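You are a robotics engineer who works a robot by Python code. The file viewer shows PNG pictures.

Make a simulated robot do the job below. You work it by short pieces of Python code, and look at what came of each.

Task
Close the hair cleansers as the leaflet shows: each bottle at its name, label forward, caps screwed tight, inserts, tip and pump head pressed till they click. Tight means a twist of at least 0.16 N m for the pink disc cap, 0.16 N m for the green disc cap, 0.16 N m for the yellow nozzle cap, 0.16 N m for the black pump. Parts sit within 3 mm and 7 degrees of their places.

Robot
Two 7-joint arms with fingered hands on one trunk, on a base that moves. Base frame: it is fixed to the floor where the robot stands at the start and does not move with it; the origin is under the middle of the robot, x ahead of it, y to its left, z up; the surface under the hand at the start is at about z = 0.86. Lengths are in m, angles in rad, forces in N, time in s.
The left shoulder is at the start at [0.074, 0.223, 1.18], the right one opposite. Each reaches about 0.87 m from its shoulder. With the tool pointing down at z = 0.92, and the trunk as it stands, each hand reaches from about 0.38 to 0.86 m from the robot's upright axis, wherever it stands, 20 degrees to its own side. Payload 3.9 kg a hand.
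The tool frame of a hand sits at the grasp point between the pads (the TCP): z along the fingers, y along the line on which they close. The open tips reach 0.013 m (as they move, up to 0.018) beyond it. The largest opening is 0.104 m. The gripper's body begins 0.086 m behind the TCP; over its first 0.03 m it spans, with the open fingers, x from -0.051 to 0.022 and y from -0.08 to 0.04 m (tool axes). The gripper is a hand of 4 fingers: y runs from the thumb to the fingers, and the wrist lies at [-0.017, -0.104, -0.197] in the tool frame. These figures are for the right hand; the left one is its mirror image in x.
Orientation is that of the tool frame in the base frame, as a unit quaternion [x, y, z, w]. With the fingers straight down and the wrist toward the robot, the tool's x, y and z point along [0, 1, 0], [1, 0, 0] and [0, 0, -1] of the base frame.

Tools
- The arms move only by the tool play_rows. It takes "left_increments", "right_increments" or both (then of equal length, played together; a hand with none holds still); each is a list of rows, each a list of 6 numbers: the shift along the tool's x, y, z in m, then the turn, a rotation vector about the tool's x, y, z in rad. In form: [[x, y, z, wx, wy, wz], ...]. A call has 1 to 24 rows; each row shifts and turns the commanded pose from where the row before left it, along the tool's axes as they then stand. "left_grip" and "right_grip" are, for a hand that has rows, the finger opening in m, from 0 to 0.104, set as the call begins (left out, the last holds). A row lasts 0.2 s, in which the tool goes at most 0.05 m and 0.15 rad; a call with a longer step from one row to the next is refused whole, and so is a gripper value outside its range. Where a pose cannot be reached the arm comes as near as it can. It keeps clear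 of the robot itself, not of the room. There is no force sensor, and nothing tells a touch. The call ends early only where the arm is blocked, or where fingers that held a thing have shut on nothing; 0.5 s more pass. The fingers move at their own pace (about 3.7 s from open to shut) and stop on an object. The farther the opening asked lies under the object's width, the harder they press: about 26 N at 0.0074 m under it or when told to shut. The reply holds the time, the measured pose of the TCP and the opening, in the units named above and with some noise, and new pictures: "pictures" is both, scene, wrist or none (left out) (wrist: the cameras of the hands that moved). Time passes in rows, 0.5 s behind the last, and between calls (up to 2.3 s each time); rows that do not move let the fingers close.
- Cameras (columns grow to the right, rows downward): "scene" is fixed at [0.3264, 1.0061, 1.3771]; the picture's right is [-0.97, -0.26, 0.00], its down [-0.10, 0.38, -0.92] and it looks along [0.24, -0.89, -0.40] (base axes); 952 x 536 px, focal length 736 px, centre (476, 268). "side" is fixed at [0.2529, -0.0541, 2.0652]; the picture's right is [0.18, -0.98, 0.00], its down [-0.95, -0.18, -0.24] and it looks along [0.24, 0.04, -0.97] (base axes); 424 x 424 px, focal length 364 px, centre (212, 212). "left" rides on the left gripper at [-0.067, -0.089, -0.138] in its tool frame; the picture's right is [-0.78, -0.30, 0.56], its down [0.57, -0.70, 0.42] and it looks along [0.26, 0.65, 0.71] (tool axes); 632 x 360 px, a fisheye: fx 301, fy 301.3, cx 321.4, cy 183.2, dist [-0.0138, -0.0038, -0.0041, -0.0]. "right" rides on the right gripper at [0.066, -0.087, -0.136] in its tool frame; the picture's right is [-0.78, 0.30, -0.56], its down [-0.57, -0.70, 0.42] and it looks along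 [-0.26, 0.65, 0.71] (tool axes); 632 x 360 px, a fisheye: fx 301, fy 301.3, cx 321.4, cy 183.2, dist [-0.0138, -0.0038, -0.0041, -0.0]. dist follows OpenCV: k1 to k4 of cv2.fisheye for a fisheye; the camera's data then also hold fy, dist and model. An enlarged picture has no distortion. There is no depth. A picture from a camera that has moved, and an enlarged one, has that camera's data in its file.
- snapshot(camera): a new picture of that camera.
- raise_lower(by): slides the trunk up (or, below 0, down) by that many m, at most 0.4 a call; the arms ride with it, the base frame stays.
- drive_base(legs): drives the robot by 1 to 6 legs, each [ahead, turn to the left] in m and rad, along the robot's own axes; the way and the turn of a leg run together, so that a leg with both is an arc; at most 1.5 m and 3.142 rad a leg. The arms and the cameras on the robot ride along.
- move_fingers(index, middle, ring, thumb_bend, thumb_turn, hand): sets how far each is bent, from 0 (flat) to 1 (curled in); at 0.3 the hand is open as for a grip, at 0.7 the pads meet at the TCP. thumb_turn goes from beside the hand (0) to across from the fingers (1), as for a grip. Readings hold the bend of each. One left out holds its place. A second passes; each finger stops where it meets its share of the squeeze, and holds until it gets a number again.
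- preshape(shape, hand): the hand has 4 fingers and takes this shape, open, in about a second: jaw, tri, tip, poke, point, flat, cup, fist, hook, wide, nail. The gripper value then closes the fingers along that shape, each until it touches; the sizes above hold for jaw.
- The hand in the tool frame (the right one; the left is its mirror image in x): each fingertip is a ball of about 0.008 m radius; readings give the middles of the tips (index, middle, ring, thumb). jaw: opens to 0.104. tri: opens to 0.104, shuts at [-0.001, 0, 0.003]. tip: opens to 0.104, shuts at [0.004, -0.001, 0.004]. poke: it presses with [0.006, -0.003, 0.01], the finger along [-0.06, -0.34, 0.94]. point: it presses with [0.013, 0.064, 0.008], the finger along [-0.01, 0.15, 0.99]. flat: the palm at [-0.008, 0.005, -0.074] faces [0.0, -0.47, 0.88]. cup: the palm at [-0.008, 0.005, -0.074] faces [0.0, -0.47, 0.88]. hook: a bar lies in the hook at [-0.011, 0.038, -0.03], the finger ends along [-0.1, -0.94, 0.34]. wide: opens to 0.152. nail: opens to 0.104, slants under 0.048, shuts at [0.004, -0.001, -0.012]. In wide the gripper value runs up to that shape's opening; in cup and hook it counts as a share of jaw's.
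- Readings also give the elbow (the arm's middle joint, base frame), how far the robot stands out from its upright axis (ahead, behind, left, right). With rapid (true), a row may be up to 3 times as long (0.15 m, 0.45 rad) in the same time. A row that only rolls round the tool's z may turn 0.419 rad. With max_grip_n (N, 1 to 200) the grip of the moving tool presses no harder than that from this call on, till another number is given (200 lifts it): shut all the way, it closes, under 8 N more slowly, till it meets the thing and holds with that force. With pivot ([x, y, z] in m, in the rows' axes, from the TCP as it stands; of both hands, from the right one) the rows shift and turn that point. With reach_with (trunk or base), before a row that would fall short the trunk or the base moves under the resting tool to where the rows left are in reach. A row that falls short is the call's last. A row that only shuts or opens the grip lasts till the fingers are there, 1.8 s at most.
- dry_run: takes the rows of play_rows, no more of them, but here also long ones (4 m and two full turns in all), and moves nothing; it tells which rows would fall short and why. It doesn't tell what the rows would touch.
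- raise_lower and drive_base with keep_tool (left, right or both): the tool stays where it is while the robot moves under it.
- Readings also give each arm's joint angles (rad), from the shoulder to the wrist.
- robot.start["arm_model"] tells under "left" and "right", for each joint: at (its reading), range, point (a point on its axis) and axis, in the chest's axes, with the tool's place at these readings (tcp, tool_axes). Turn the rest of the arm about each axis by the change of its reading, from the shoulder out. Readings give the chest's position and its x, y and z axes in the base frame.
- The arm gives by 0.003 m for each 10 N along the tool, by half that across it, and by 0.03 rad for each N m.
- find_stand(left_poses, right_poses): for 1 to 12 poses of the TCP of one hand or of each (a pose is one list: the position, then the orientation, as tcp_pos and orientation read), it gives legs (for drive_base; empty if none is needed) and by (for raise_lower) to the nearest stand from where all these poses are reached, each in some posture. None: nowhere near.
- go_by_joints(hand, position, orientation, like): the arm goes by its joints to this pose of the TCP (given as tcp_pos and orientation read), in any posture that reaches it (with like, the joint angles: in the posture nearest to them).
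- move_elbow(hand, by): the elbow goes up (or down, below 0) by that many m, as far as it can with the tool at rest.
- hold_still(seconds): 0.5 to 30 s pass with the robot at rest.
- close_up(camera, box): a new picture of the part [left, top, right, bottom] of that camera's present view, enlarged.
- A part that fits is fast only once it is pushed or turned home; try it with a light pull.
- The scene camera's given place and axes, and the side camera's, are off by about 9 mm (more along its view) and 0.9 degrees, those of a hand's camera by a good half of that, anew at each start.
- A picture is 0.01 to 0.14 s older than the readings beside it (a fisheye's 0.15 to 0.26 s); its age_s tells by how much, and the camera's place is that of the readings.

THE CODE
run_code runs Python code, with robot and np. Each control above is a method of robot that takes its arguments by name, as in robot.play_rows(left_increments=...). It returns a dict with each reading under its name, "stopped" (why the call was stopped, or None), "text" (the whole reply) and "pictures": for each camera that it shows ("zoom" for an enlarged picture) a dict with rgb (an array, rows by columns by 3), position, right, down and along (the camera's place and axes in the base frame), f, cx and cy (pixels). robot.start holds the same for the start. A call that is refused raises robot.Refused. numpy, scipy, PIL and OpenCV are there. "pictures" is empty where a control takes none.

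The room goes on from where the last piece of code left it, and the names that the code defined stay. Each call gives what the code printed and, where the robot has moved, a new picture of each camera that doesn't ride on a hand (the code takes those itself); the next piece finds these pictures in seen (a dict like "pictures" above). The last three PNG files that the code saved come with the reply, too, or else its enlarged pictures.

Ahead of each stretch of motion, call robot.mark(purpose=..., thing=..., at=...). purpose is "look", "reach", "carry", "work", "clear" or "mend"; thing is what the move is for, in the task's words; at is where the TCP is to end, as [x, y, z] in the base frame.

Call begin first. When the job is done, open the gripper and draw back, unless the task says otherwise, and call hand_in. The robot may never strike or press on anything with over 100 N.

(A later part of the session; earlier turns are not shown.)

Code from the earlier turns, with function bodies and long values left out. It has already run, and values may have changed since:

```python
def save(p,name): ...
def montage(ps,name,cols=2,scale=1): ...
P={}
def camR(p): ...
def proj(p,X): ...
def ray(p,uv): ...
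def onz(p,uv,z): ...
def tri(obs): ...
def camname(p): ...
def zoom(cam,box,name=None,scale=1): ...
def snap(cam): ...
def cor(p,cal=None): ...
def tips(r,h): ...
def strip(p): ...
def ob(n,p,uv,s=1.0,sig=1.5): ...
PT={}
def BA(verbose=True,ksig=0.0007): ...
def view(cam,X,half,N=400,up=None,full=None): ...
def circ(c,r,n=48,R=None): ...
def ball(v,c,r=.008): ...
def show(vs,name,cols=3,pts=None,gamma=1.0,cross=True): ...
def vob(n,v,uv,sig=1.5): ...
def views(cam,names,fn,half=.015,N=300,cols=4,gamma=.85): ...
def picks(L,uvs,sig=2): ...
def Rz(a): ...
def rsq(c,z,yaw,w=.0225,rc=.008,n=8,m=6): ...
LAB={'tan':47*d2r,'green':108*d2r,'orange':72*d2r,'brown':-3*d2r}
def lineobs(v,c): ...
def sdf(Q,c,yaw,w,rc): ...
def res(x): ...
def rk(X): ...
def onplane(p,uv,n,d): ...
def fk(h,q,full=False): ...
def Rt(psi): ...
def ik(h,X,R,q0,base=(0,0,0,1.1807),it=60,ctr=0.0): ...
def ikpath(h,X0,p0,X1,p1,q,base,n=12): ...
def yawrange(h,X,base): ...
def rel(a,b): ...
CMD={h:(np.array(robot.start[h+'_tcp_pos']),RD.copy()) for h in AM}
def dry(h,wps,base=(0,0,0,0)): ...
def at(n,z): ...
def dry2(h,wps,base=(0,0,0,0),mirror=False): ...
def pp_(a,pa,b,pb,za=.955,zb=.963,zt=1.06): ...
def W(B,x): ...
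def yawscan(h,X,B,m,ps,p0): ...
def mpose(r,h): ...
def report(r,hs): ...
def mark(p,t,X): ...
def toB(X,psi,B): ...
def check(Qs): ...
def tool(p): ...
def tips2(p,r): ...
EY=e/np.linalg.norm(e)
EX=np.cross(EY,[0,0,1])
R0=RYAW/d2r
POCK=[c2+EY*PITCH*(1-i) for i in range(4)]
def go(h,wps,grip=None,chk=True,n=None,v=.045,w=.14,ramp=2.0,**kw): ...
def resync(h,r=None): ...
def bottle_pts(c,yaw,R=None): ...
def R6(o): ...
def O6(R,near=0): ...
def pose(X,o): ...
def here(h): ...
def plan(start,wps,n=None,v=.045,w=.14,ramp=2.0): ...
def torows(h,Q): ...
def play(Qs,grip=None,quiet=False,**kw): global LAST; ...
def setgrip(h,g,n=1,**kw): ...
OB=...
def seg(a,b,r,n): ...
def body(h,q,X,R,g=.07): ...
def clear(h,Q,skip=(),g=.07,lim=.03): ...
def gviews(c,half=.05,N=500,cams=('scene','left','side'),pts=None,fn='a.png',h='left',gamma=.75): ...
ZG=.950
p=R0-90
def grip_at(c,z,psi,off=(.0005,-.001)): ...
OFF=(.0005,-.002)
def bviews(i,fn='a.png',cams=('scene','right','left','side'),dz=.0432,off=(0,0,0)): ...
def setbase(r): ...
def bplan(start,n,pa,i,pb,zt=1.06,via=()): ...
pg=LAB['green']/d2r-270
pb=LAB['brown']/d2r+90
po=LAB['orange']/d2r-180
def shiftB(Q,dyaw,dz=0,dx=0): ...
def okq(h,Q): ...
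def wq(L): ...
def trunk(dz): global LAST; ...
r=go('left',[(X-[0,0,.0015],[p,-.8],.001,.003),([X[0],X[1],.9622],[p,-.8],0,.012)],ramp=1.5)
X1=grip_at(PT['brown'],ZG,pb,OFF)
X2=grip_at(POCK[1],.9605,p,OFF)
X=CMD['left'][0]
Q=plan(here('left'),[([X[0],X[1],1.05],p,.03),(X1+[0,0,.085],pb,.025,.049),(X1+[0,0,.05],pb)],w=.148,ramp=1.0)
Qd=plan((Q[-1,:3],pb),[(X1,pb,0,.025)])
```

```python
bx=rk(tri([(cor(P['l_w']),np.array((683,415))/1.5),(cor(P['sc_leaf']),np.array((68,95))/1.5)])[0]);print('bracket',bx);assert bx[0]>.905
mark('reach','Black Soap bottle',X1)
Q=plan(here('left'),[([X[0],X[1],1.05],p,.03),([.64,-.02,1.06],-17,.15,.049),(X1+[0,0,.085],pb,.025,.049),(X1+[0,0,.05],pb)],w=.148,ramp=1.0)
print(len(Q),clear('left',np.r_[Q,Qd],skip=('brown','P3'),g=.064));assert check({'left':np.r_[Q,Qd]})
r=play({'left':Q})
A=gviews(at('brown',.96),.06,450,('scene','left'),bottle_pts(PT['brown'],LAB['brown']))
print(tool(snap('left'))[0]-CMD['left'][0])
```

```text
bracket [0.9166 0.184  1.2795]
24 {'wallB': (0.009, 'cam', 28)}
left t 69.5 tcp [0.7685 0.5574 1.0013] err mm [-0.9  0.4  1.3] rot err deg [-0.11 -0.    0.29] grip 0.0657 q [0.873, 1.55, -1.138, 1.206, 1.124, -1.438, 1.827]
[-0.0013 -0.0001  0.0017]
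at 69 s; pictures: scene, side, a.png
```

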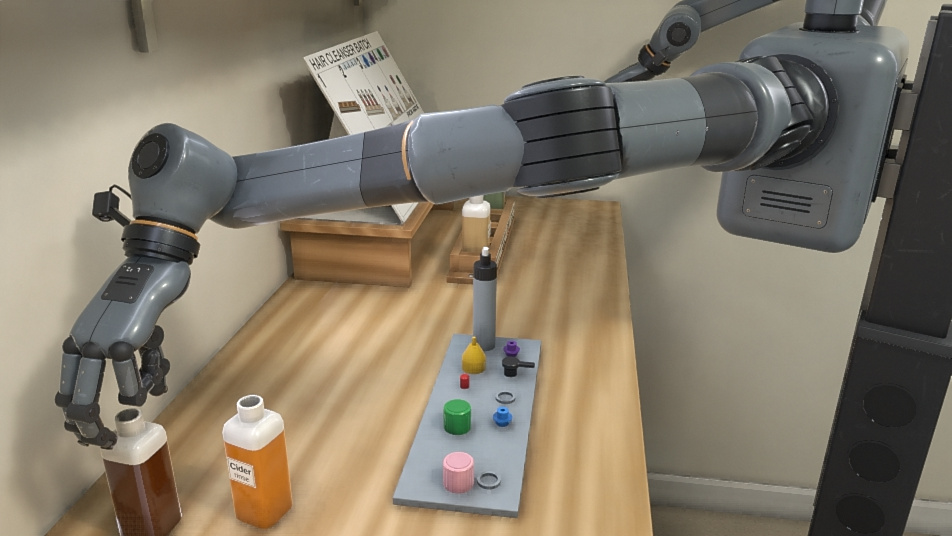

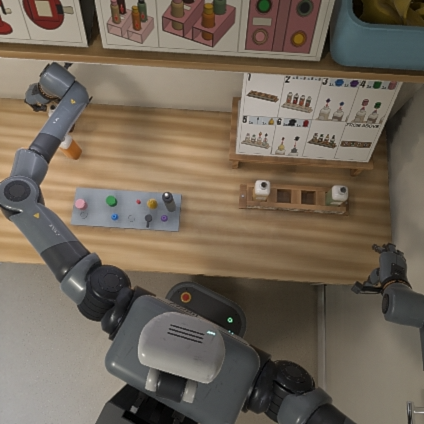

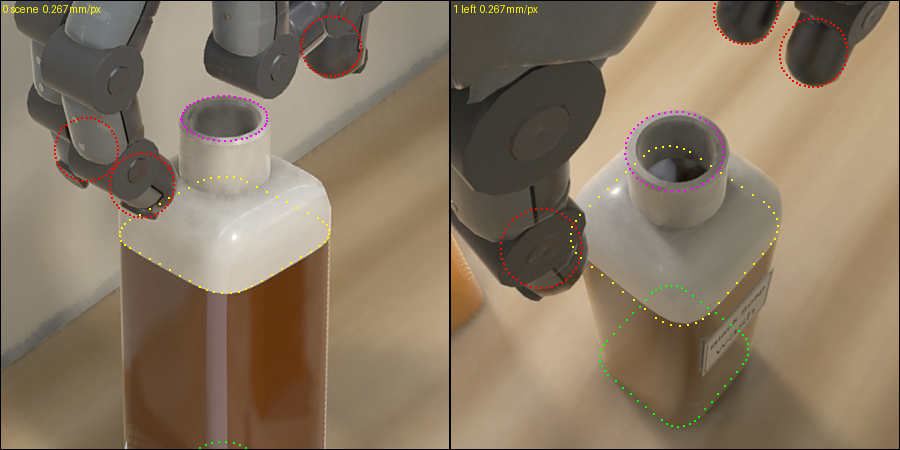

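```python
X1=X1+[.0012,0,-.0012]
go('left',[(X1,pb,0,.025)])
r=setgrip('left',0)
del OB['brown']
X2=grip_at(POCK[1],.9605,p,OFF)+EX*.001
mark('carry','Black Soap bottle',X2)
Q=plan(here('left'),[(X1+[0,0,.06],pb,.03,.018),([.755,.40,1.012],60,.1,.032),([.65,.10,1.012],-10,.15,.034),([.545,-.11,1.012],-60,.06,.034),([.555,-.225,1.012],p,.04,.03),(X2+[0,0,.052],p,.008,.025),(X2+[0,0,.0395],p,0,.012)],w=.11)
print(len(Q),clear('left',Q,g=.045));assert check({'left':Q})
print('bottle clearance',{n:round(float(np.linalg.norm(Q[:,:2]-o[:2],axis=1).min()-ro-.029),3) for n,(o,ro) in OB.items() if n in('orange','pump','P0')})
r=play({'left':Q});print(r['left_fingertips'])
L=bviews(1)
print(tool(snap('left'))[0]-CMD['left'][0])
```

```text
left t 70.9 tcp [0.7717 0.5578 0.949 ] err mm [1.1 0.8 0.2] rot err deg [0.   0.   0.17] grip 0.0657 q [0.848, 1.482, -1.215, 1.152, 1.119, -1.346, 1.876]
left t 72.8 tcp [0.772  0.5575 0.9489] err mm [1.4 0.5 0.1] rot err deg [0.   0.   0.17] grip 0.0374 q [0.848, 1.482, -1.213, 1.152, 1.119, -1.346, 1.876]
  tips [[-0.0086, 0.0276, 0.0048], [0.0119, 0.0271, 0.0034], [0.0304, -0.0069, -0.0589], [0.0002, -0.0298, 0.0032]] [0.55, 0.56, 0.99, 0.59, 1.0]
37 {'wallB': (0.008, 'cam', 2), 'P0': (0.008, 'thumb', 36)}
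bottle clearance {'orange': 0.032, 'pump': 0.064, 'P0': 0.02}
left t 81.2 tcp [ 0.6374 -0.2351  0.9994] err mm [-0.2 -0.5 -0.6] rot err deg [ 0.    0.   -0.04] grip 0.0358 q [1.316, 0.724, -1.225, 1.698, 1.436, -0.904, 0.056]
[[-0.0086, 0.0276, 0.0048], [0.0117, 0.0272, 0.0036], [0.03, -0.0039, -0.0636], [0.0009, -0.0292, 0.0029]]
[ 0.0002 -0.0001 -0.0002]
at 81 s; pictures: scene, side, a.png
```

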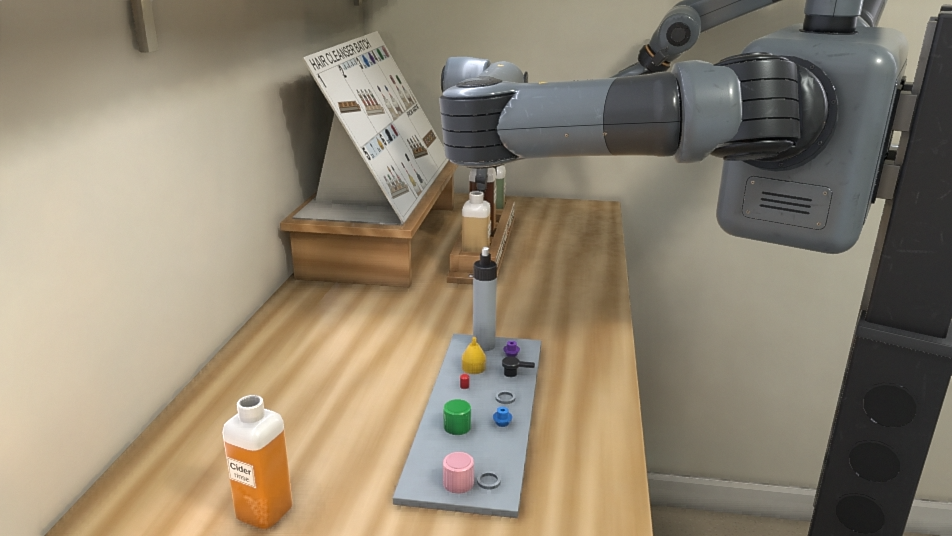

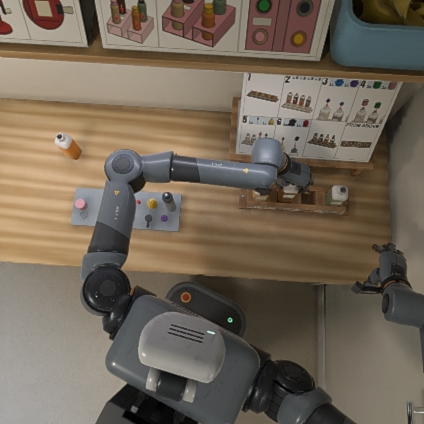

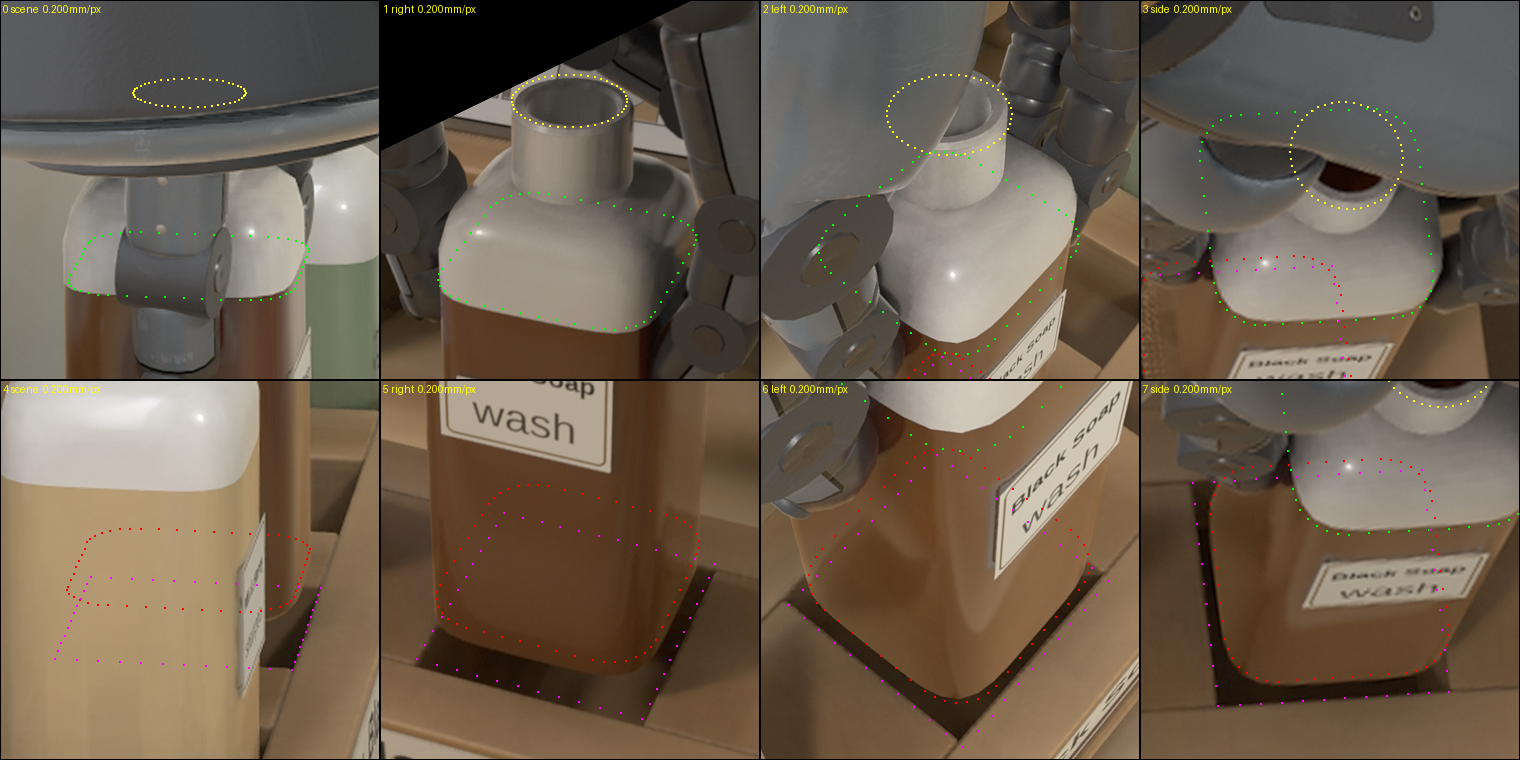

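```python
X=CMD['left'][0]-EX*.0004+EY*.0002
r=go('left',[([X[0],X[1],.9598],p,0,.012)],ramp=1.5);print(r['left_fingertips'])
L=bviews(1,cams=('scene','right'),dz=1.004-.9598)
OB['P1']=(at(1,1.004),.03)
X1=grip_at(PT['orange'],ZG,po,OFF);X2=grip_at(POCK[2],.9605,R0,OFF)
Q=plan(here('left'),[([X[0],X[1],1.05],p,.025,.035),([.63,.1,1.055],-90,.15),(X1+[0,0,.085],po,.025),(X1,po,0,.025)],ramp=1.5)
print(len(Q),clear('left',Q,skip=('orange','P1'),g=.056),check({'left':Q}))
```

```text
left t 82.4 tcp [ 0.6371 -0.2335  0.961 ] err mm [-0.1  0.9  1.2] rot err deg [-0.01  0.11  0.07] grip 0.0358 q [1.26, 0.696, -1.26, 1.676, 1.377, -0.852, 0.047]
[[-0.0086, 0.0276, 0.0048], [0.0117, 0.0272, 0.0036], [0.03, -0.0039, -0.0636], [0.0009, -0.0292, 0.0029]]
24 {'P0': (-0.007, 'thumb', 0)} True
at 82 s; pictures: scene, side, a.png
```

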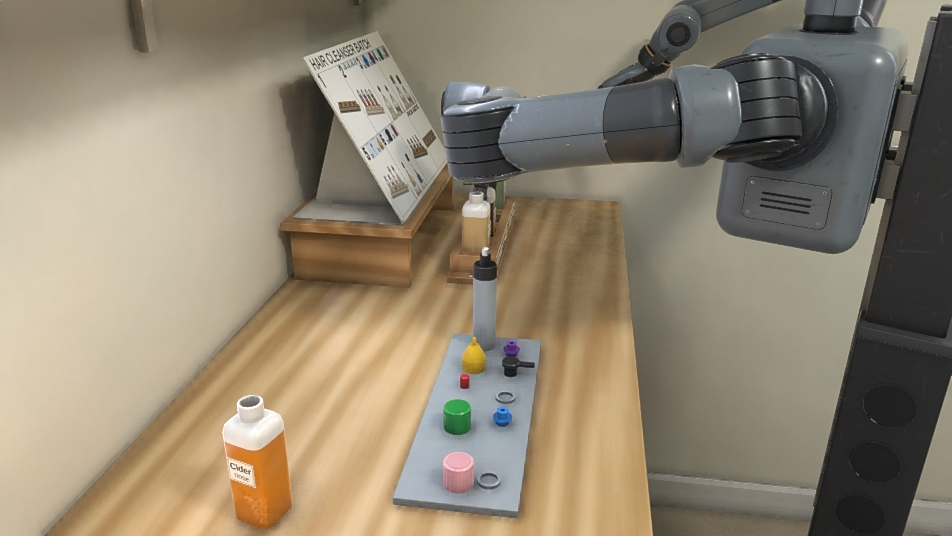

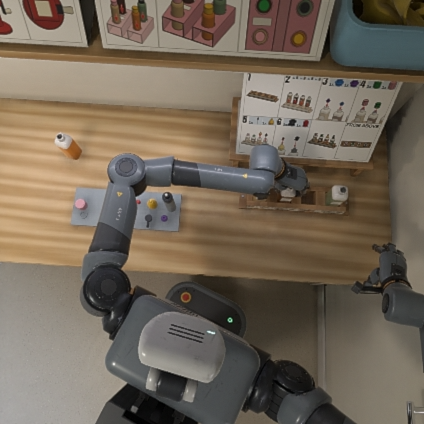

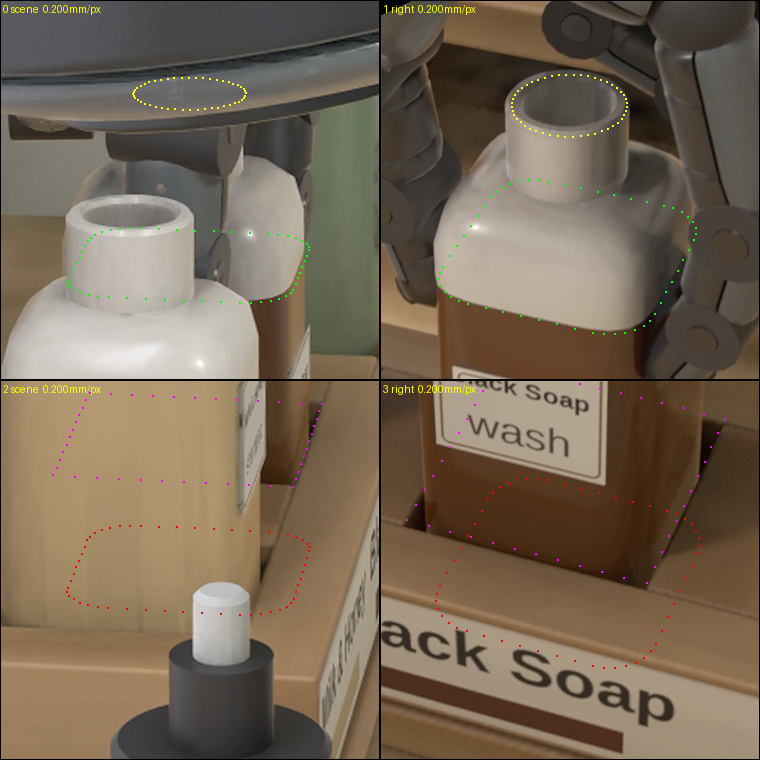

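```python
mark('clear','Black Soap bottle',at(1,1.04))
setgrip('left',.058)
mark('reach','Cider bottle',X1)
r=play({'left':Q})
A=gviews(at('orange',.95),.05,400,('scene','left'),bottle_pts(PT['orange'],LAB['orange']))
print(tool(snap('left'))[0]-CMD['left'][0])
```

```text
left t 83.9 tcp [ 0.6389 -0.234   0.9591] err mm [ 1.7  0.4 -0.7] rot err deg [-0.11 -0.01  0.07] grip 0.0588 q [1.258, 0.696, -1.262, 1.674, 1.377, -0.852, 0.047]
  tips [[-0.01, 0.0366, 0.004], [0.011, 0.0363, 0.004], [0.0298, -0.0067, -0.0552], [0.0001, -0.0379, 0.0028]] [0.47, 0.48, 0.96, 0.47, 1.0]
left t 89.1 tcp [0.673  0.5034 0.9493] err mm [-0.   0.5 -0.7] rot err deg [-0.1   0.24  0.15] grip 0.0589 q [0.85, 1.375, -0.946, 0.511, 2.225, -1.817, -2.105]
[-0.001  -0.0002 -0.    ]
at 89 s; pictures: scene, side, a.png
```

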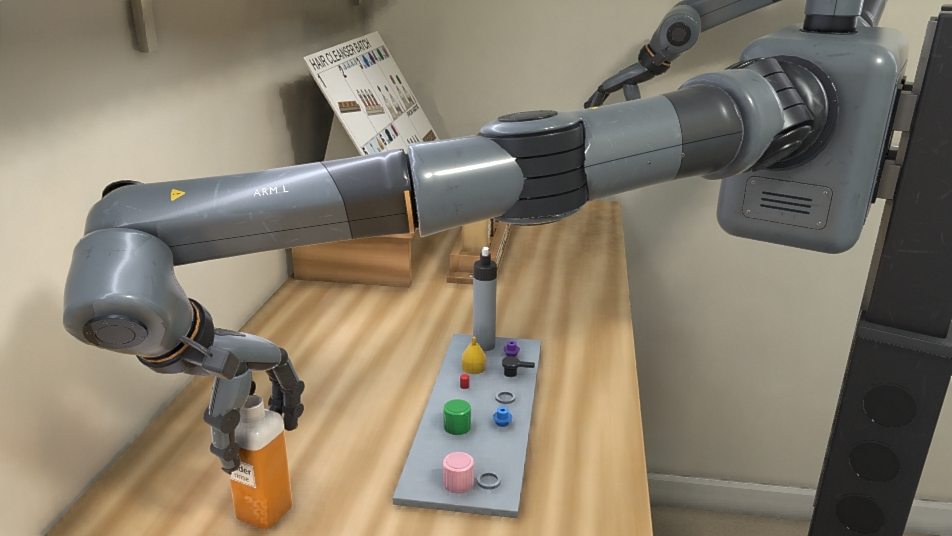

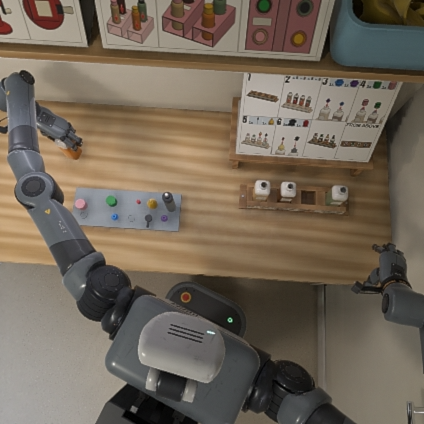

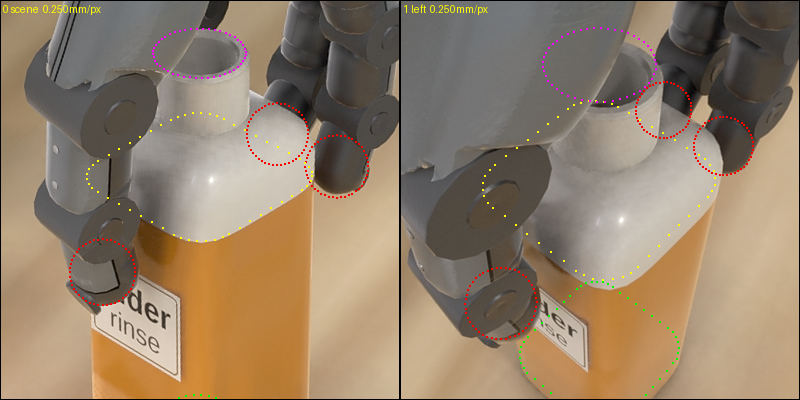

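```python
del OB['orange']
Q=plan(here('left'),[(X1+[0,0,.05],po,.03,.018),([.64,-.05,1.118],-22,.08,.034),(X2+[0,0,.158],R0,.018,.03),(X2+[0,0,.0395],R0,0,.025)],w=.11)
print(len(Q),clear('left',Q,g=.045));assert check({'left':np.r_[Q,wq([(X2,R0)])]})
for n in('P0','P1','P3'):
    k=np.array([rk(x[:3]-OB[n][0]) for x in Q]);print(n,np.maximum(abs(k[:,1])-.05,k[:,2]-.089).min().round(3))
r=setgrip('left',0)
mark('carry','Cider bottle',X2)
r=play({'left':Q});print(r['left_fingertips'])
L=bviews(2)
print(tool(snap('left'))[0]-CMD['left'][0])
```

```text
35 {'P1': (0.024, 'fing', 34)}
P0 0.025
P1 0.025
P3 0.03
left t 90.8 tcp [0.6731 0.5036 0.9493] err mm [ 0.1  0.7 -0.7] rot err deg [-0.1   0.24  0.15] grip 0.036 q [0.85, 1.377, -0.946, 0.513, 2.225, -1.817, -2.105]
  tips [[-0.009, 0.0252, 0.0044], [0.011, 0.0259, 0.004], [0.0301, -0.0068, -0.0599], [0.0004, -0.0309, 0.0028]] [0.57, 0.57, 0.99, 0.6, 1.0]
left t 98.9 tcp [ 0.6479 -0.3123  1.0002] err mm [-0.2  0.1  0.2] rot err deg [ 0.09 -0.08 -0.1 ] grip 0.0352 q [1.484, 0.166, -1.36, 1.271, 0.843, -1.607, 1.798]
[[-0.009, 0.0252, 0.0044], [0.011, 0.0259, 0.004], [0.0298, -0.0052, -0.0645], [-0.0002, -0.0314, 0.003]]
[ 0.0007 -0.0014  0.0008]
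at 99 s; pictures: scene, side, a.png
```

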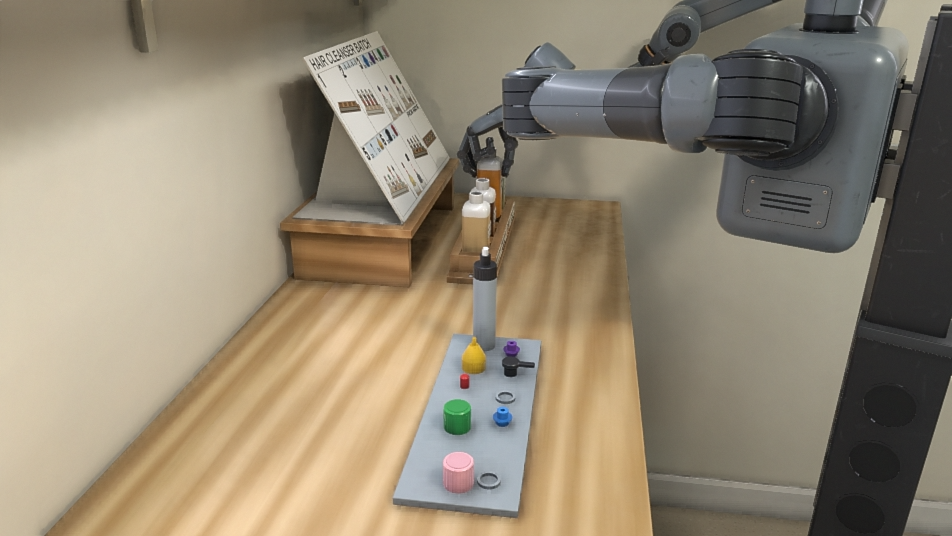

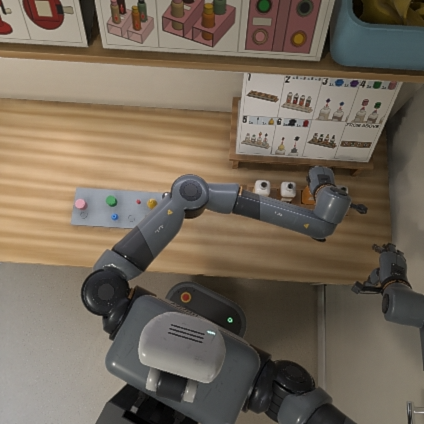

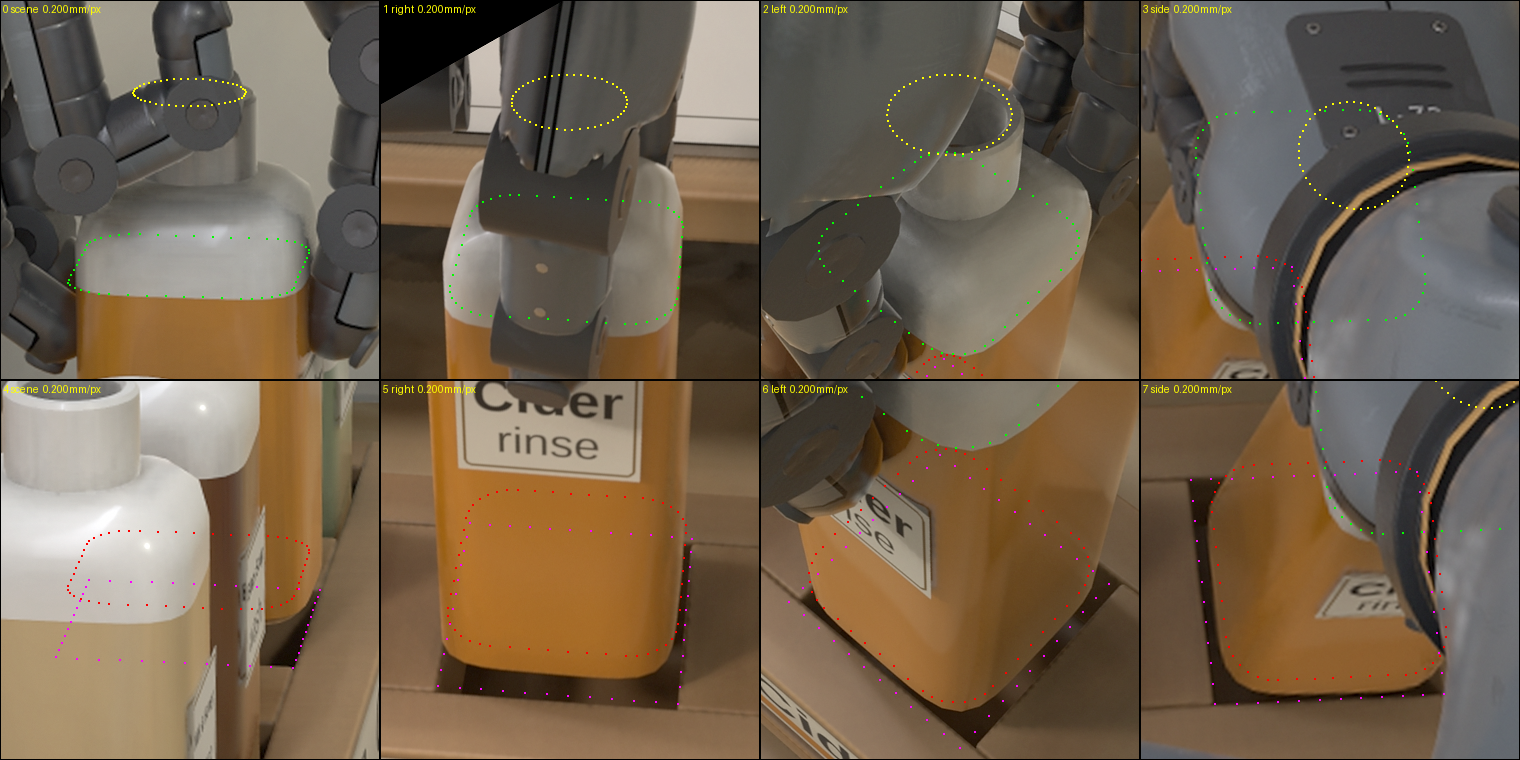

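```python
X=CMD['left'][0]+EX*.0021
r=go('left',[(X-[0,0,.002],R0,.001,.003),([X[0],X[1],.9605],R0,0,.012)],ramp=1.5);print(r['left_fingertips'])
L=bviews(2,cams=('scene','right'),dz=1.004-.9605)
def lathe(c,prof): return [np.concatenate([circ([c[0],c[1],c[2]+z],r,36) for r,z in prof])]
ZTRAY=.8707
PROF={'ins':[(.007,0),(.0115,-.009),(.0088,-.0195)],'cap':[(.0128,0),(.016,-.002),(.016,-.0312)],'yel':[(.002,0),(.006,-.011),(.016,-.031),(.016,-.048)],'red':[(.004,0),(.0062,-.002),(.0062,-.018)],'head':[(.011,0),(.012,-.007),(.009,-.0207)],'pump':[(.003,0),(.0075,-.01),(.015,-.022),(.016,-.04)]}
A=[]
for n,k,hf in [('blue','ins',.018),('pinktop','cap',.027),('yeltop','yel',.032),('redtop','red',.015),('headtop','head',.035),('stem','pump',.032)]:
    v=view('scene',PT[n]+[0,0,PROF[k][-1][1]/2],hf,420);v['pts']=lathe(PT[n],PROF[k]);A.append(v)
show(A,'b.png',3,None,.7,False)
```

```text
left t 100.4 tcp [ 0.6497 -0.3132  0.9595] err mm [-0.5 -1.  -1. ] rot err deg [ 0.17 -0.15 -0.1 ] grip 0.0352 q [1.447, 0.14, -1.422, 1.225, 0.822, -1.541, 1.826]
[[-0.009, 0.0252, 0.0044], [0.011, 0.0259, 0.004], [0.0298, -0.0052, -0.0645], [-0.0002, -0.0314, 0.003]]
at 100 s; pictures: scene, side, a.png, b.png
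```

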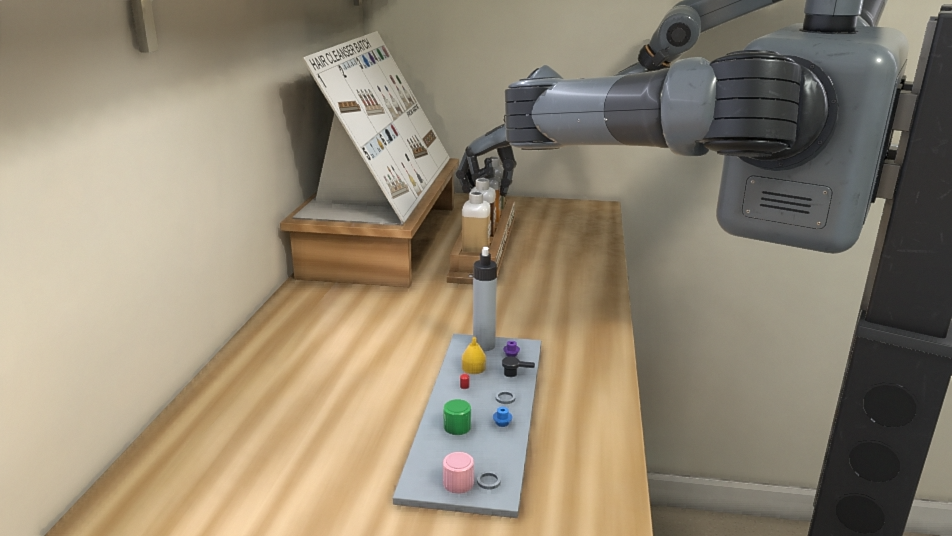

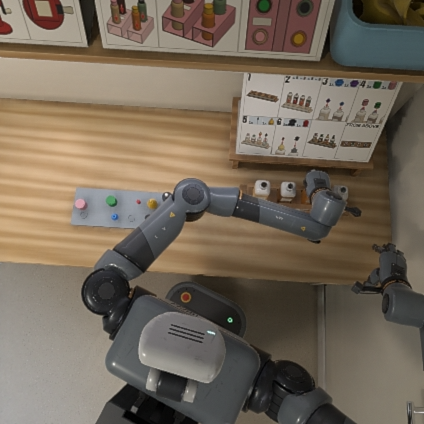

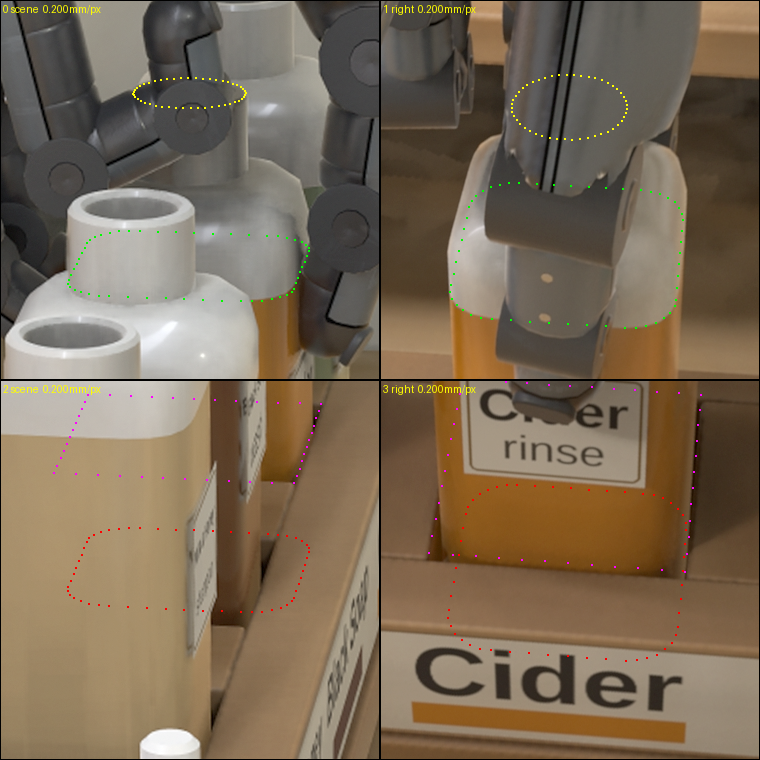

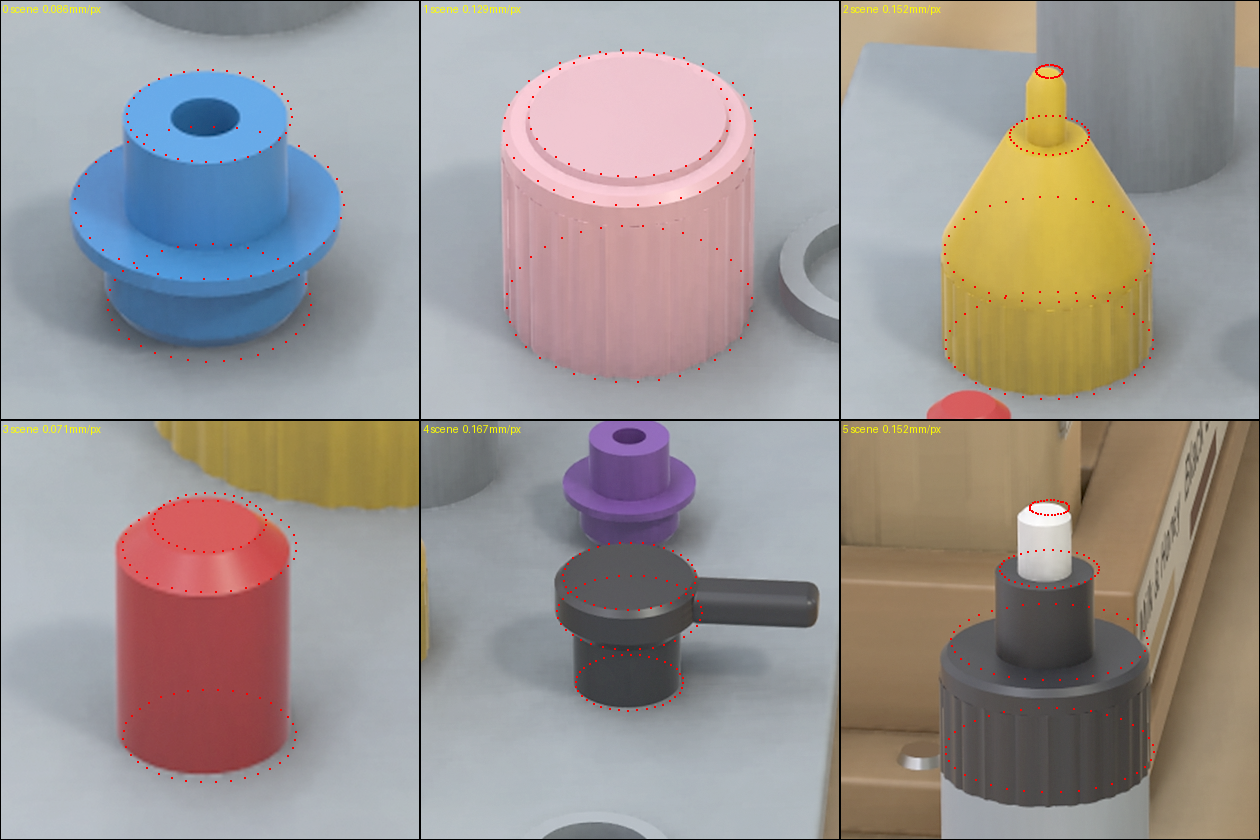

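```python
OB['P2']=(at(2,1.004),.03)
for i in range(4): OB['P%d'%i]=(at(i,.986),.027);OB['N%d'%i]=(at(i,1.004),.012)
for DZ in(.12,.16):
    st=(CMD['left'][0]+[0,0,DZ],R0);print(DZ)
    Qa=plan(st,[([.50,.02,1.0],50,.08),(at('purple',.93),62,.015),(at('purple',.893),62)])
    Qb=plan((at('purple',.893),62),[(at('purple',.93),62,.015),([.49,.03,.97],55,.05),(at(0,1.06),0,.015),(at(0,1.02),0)])
    print(' purple',okq('left',shiftB(Qa,0,DZ)),okq('left',shiftB(np.r_[Qa,Qb],0,DZ)))
    for n,pa,i,pe,ps in [('blue',-70,1,-20,-20),('pinktop',-60,0,70,-150),('greentop',-60,1,50,-140),('yeltop',-160,2,30,-110),('redtop',-160,2,-60,-60),('headtop',-80,3,-80,-80)]:
        Qa=plan(st,[([.64,.1,1.07],(pa+R0)/2,.1),(at(n,1.0),pa,.04),(at(n,.893),pa)])
        Qb=plan((at(n,.893),pa),[(at(n,1.0),pa,.04),([.64,.1,1.07],(pa+pe)/2,.1),(at(i,1.07),pe,.02),(at(i,1.02),pe,0),(at(i,1.019),ps)])
        print(' ',n,okq('left',shiftB(Qa,0,DZ)),okq('left',shiftB(np.r_[Qa,Qb],0,DZ)))
```

```text
0.12
 purple ok ok
  blue ok ok
  pinktop ok ok
  greentop ok ok
  yeltop ok ok
  redtop ok ok
  headtop ok ok
0.16
 purple ok ok
  blue ok ok
  pinktop ok ok
  greentop ok ok
  yeltop ok ok
  redtop ok ok
  headtop ok row 24 (row 24: the arm is stretched; short by 0.01 m and 0.0 rad; the last
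at 100 s; pictures: scene, side
```

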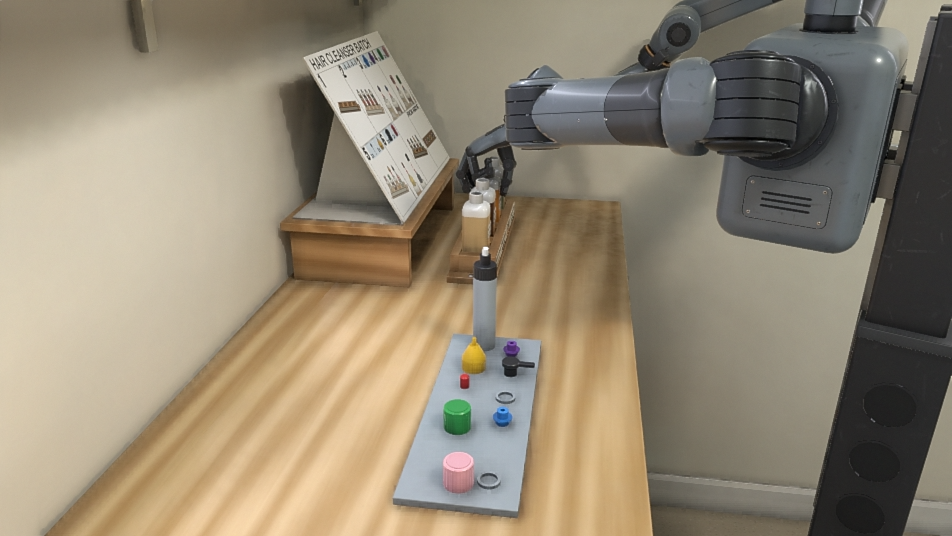

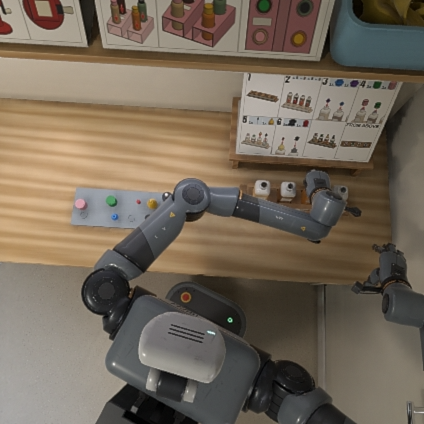

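```python
mark('clear','Cider bottle',at(2,1.08))
setgrip('left',.058)
trunk(.12)
pa=-55;IOFF=(.0012,.0005)
X1=grip_at(PT['blue'],.8928,pa,IOFF)
mark('reach','blue insert',X1)
Q=plan(here('left'),[([.60,.14,1.06],-35,.12),(X1+[0,0,.075],pa,.04),(X1+[0,0,.012],pa,0,.025)])
print(len(Q),clear('left',Q,g=.03,skip=('blue',)));assert check({'left':Q})
r=play({'left':Q},{'left':.027});print(r['left_fingertips'])
A=gviews(PT['blue'],.032,450,('scene','left','side'),lathe(PT['blue'],PROF['ins']))
print(tool(snap('left'))[0]-CMD['left'][0])
for i in range(4): PT['N%d'%i]=at(i,1.004)
NK=['N%d'%i for i in range(4)]
L=views('side',NK,'b.png')+views('scene',NK,'b.png')+views('right',NK,'b.png')
for v in L: v['pts']=[circ(v['X'],.0112)]
show(L,'b.png',4,gamma=.9)
```

```text
left t 101.8 tcp [ 0.6495 -0.313   0.9593] err mm [-0.7 -0.8 -1.2] rot err deg [ 0.09 -0.08 -0.1 ] grip 0.0588 q [1.445, 0.14, -1.422, 1.227, 0.822, -1.539, 1.826]
  tips [[-0.0099, 0.0375, 0.0041], [0.0113, 0.0364, 0.0041], [0.0292, -0.0069, -0.0542], [0.0, -0.0381, 0.0033]] [0.47, 0.48, 0.95, 0.47, 1.0]
left t 103.9 tcp [ 0.6502 -0.3131  1.0791] err mm [ 0.  -0.9 -1.4] rot err deg [ 0.09 -0.08 -0.1 ] grip 0.0587 q [1.445, 0.14, -1.426, 1.225, 0.824, -1.538, 1.827]
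20 {'pump': (0.023, 'fing', 12), 'gcap': (0.019, 'fing', 19), 'table': (0.029, 'thumb', 19)}
left t 108.3 tcp [0.4674 0.3038 0.9045] err mm [-2.7 -0.1 -0.3] rot err deg [-0.18  0.18  0.28] grip 0.0259 q [1.314, 2.005, -2.581, 2.215, 1.021, 0.213, -0.103]
[[-0.0089, 0.0211, 0.0039], [0.0111, 0.0204, 0.0039], [0.0293, -0.0072, -0.0538], [-0.0002, -0.0228, 0.0029]]
[-0.0018 -0.0008  0.0002]
at 108 s; pictures: scene, side, a.png, b.png
```

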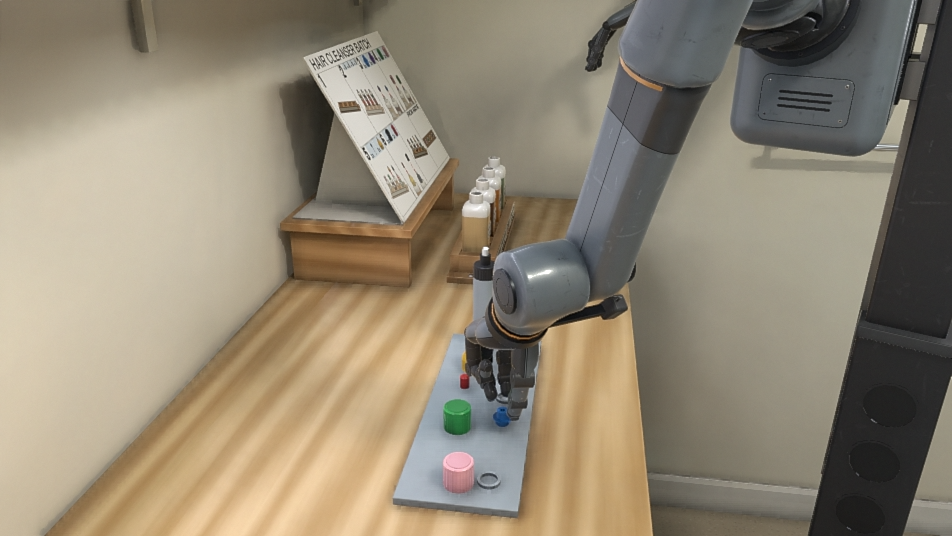

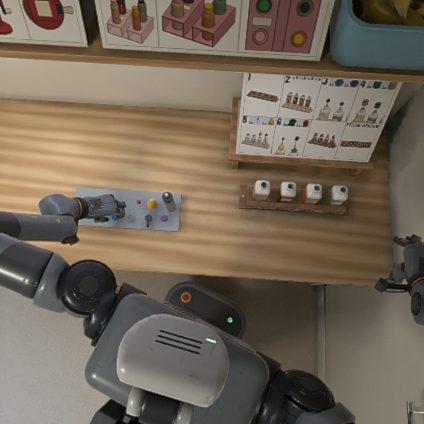

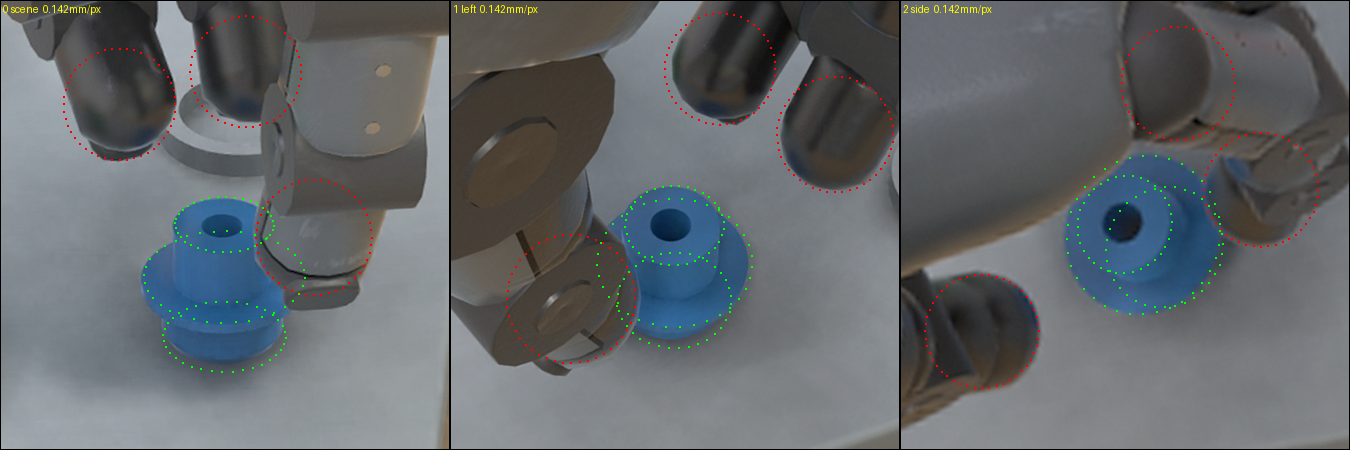

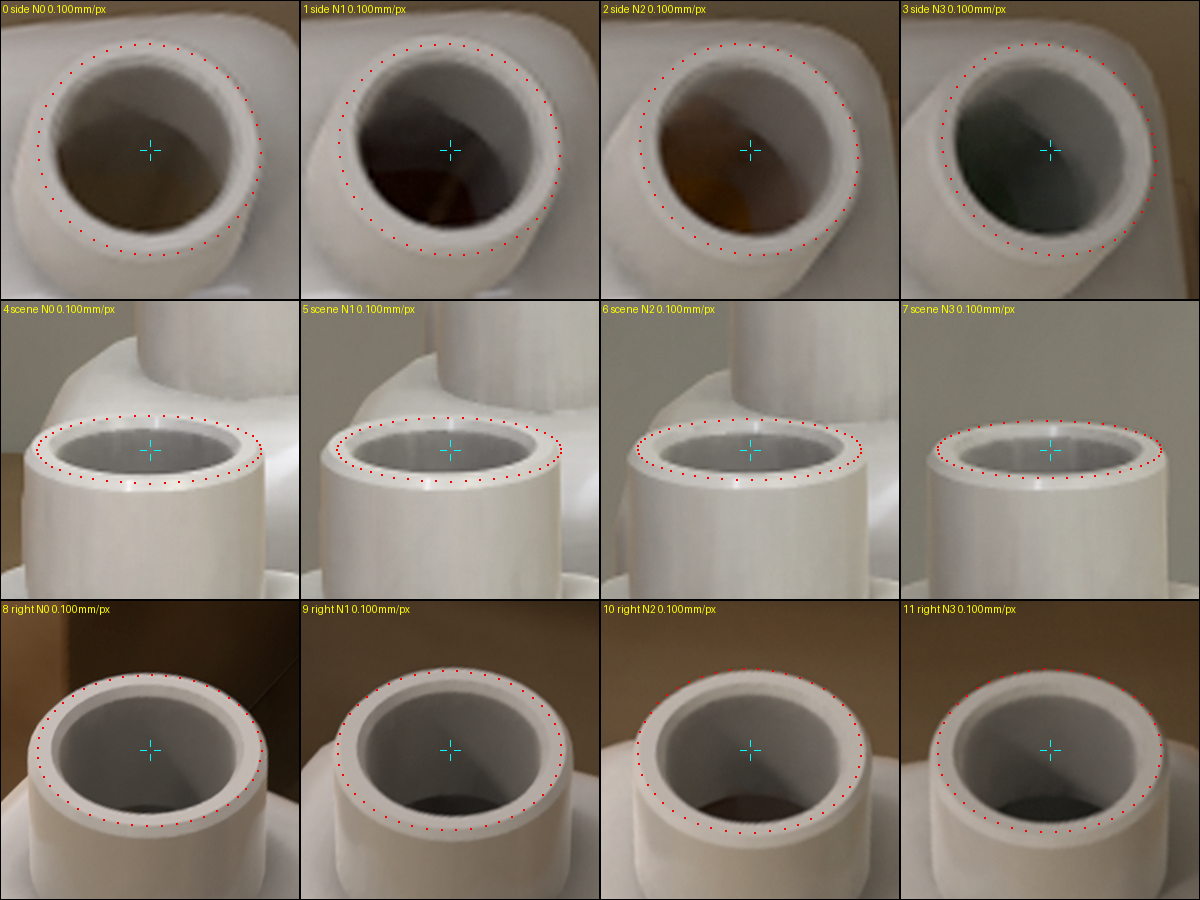

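```python
for i,uv in enumerate([(145,146),(149,141),(150,147),(147,146)]): PT['N%d'%i]=onz(L[i],uv,1.004);print(PT['N%d'%i])
def herr(h='left'): return tool(snap(h))[0]-CMD[h][0]
r=go('left',[(X1-herr(),pa,0,.008)],ramp=1.2);print(tool(snap('left'))[0]-X1,r['left_elbow'])
A1=gviews(PT['blue'],.028,400,('scene','left','side'),None,fn=None)
e=tool(snap('left'))[0]-X1
if np.linalg.norm(e[:2])<.0015 and abs(e[2])<.0009:
    r=setgrip('left',0,max_grip_n=12)
A2=gviews(PT['blue'],.028,400,('scene','left','side'),None,fn=None)
show(A1+A2,'a.png',3,lathe(PT['blue'],PROF['ins']),.7,False)
```

```text
[ 0.6281 -0.1526  1.004 ]
[ 0.6378 -0.2326  1.004 ]
[ 0.6464 -0.3122  1.004 ]
[ 0.6556 -0.3914  1.004 ]
left t 109.1 tcp [0.4718 0.3043 0.8921] err mm [-0.1 -0.3 -0.5] rot err deg [-0.18  0.18  0.28] grip 0.0259 q [1.307, 1.936, -2.58, 2.187, 1.173, 0.243, -0.216]
[ 0.0018 -0.     -0.0001] [0.3056, 0.4485, 1.4162]
at 109 s; pictures: scene, side, a.png
```

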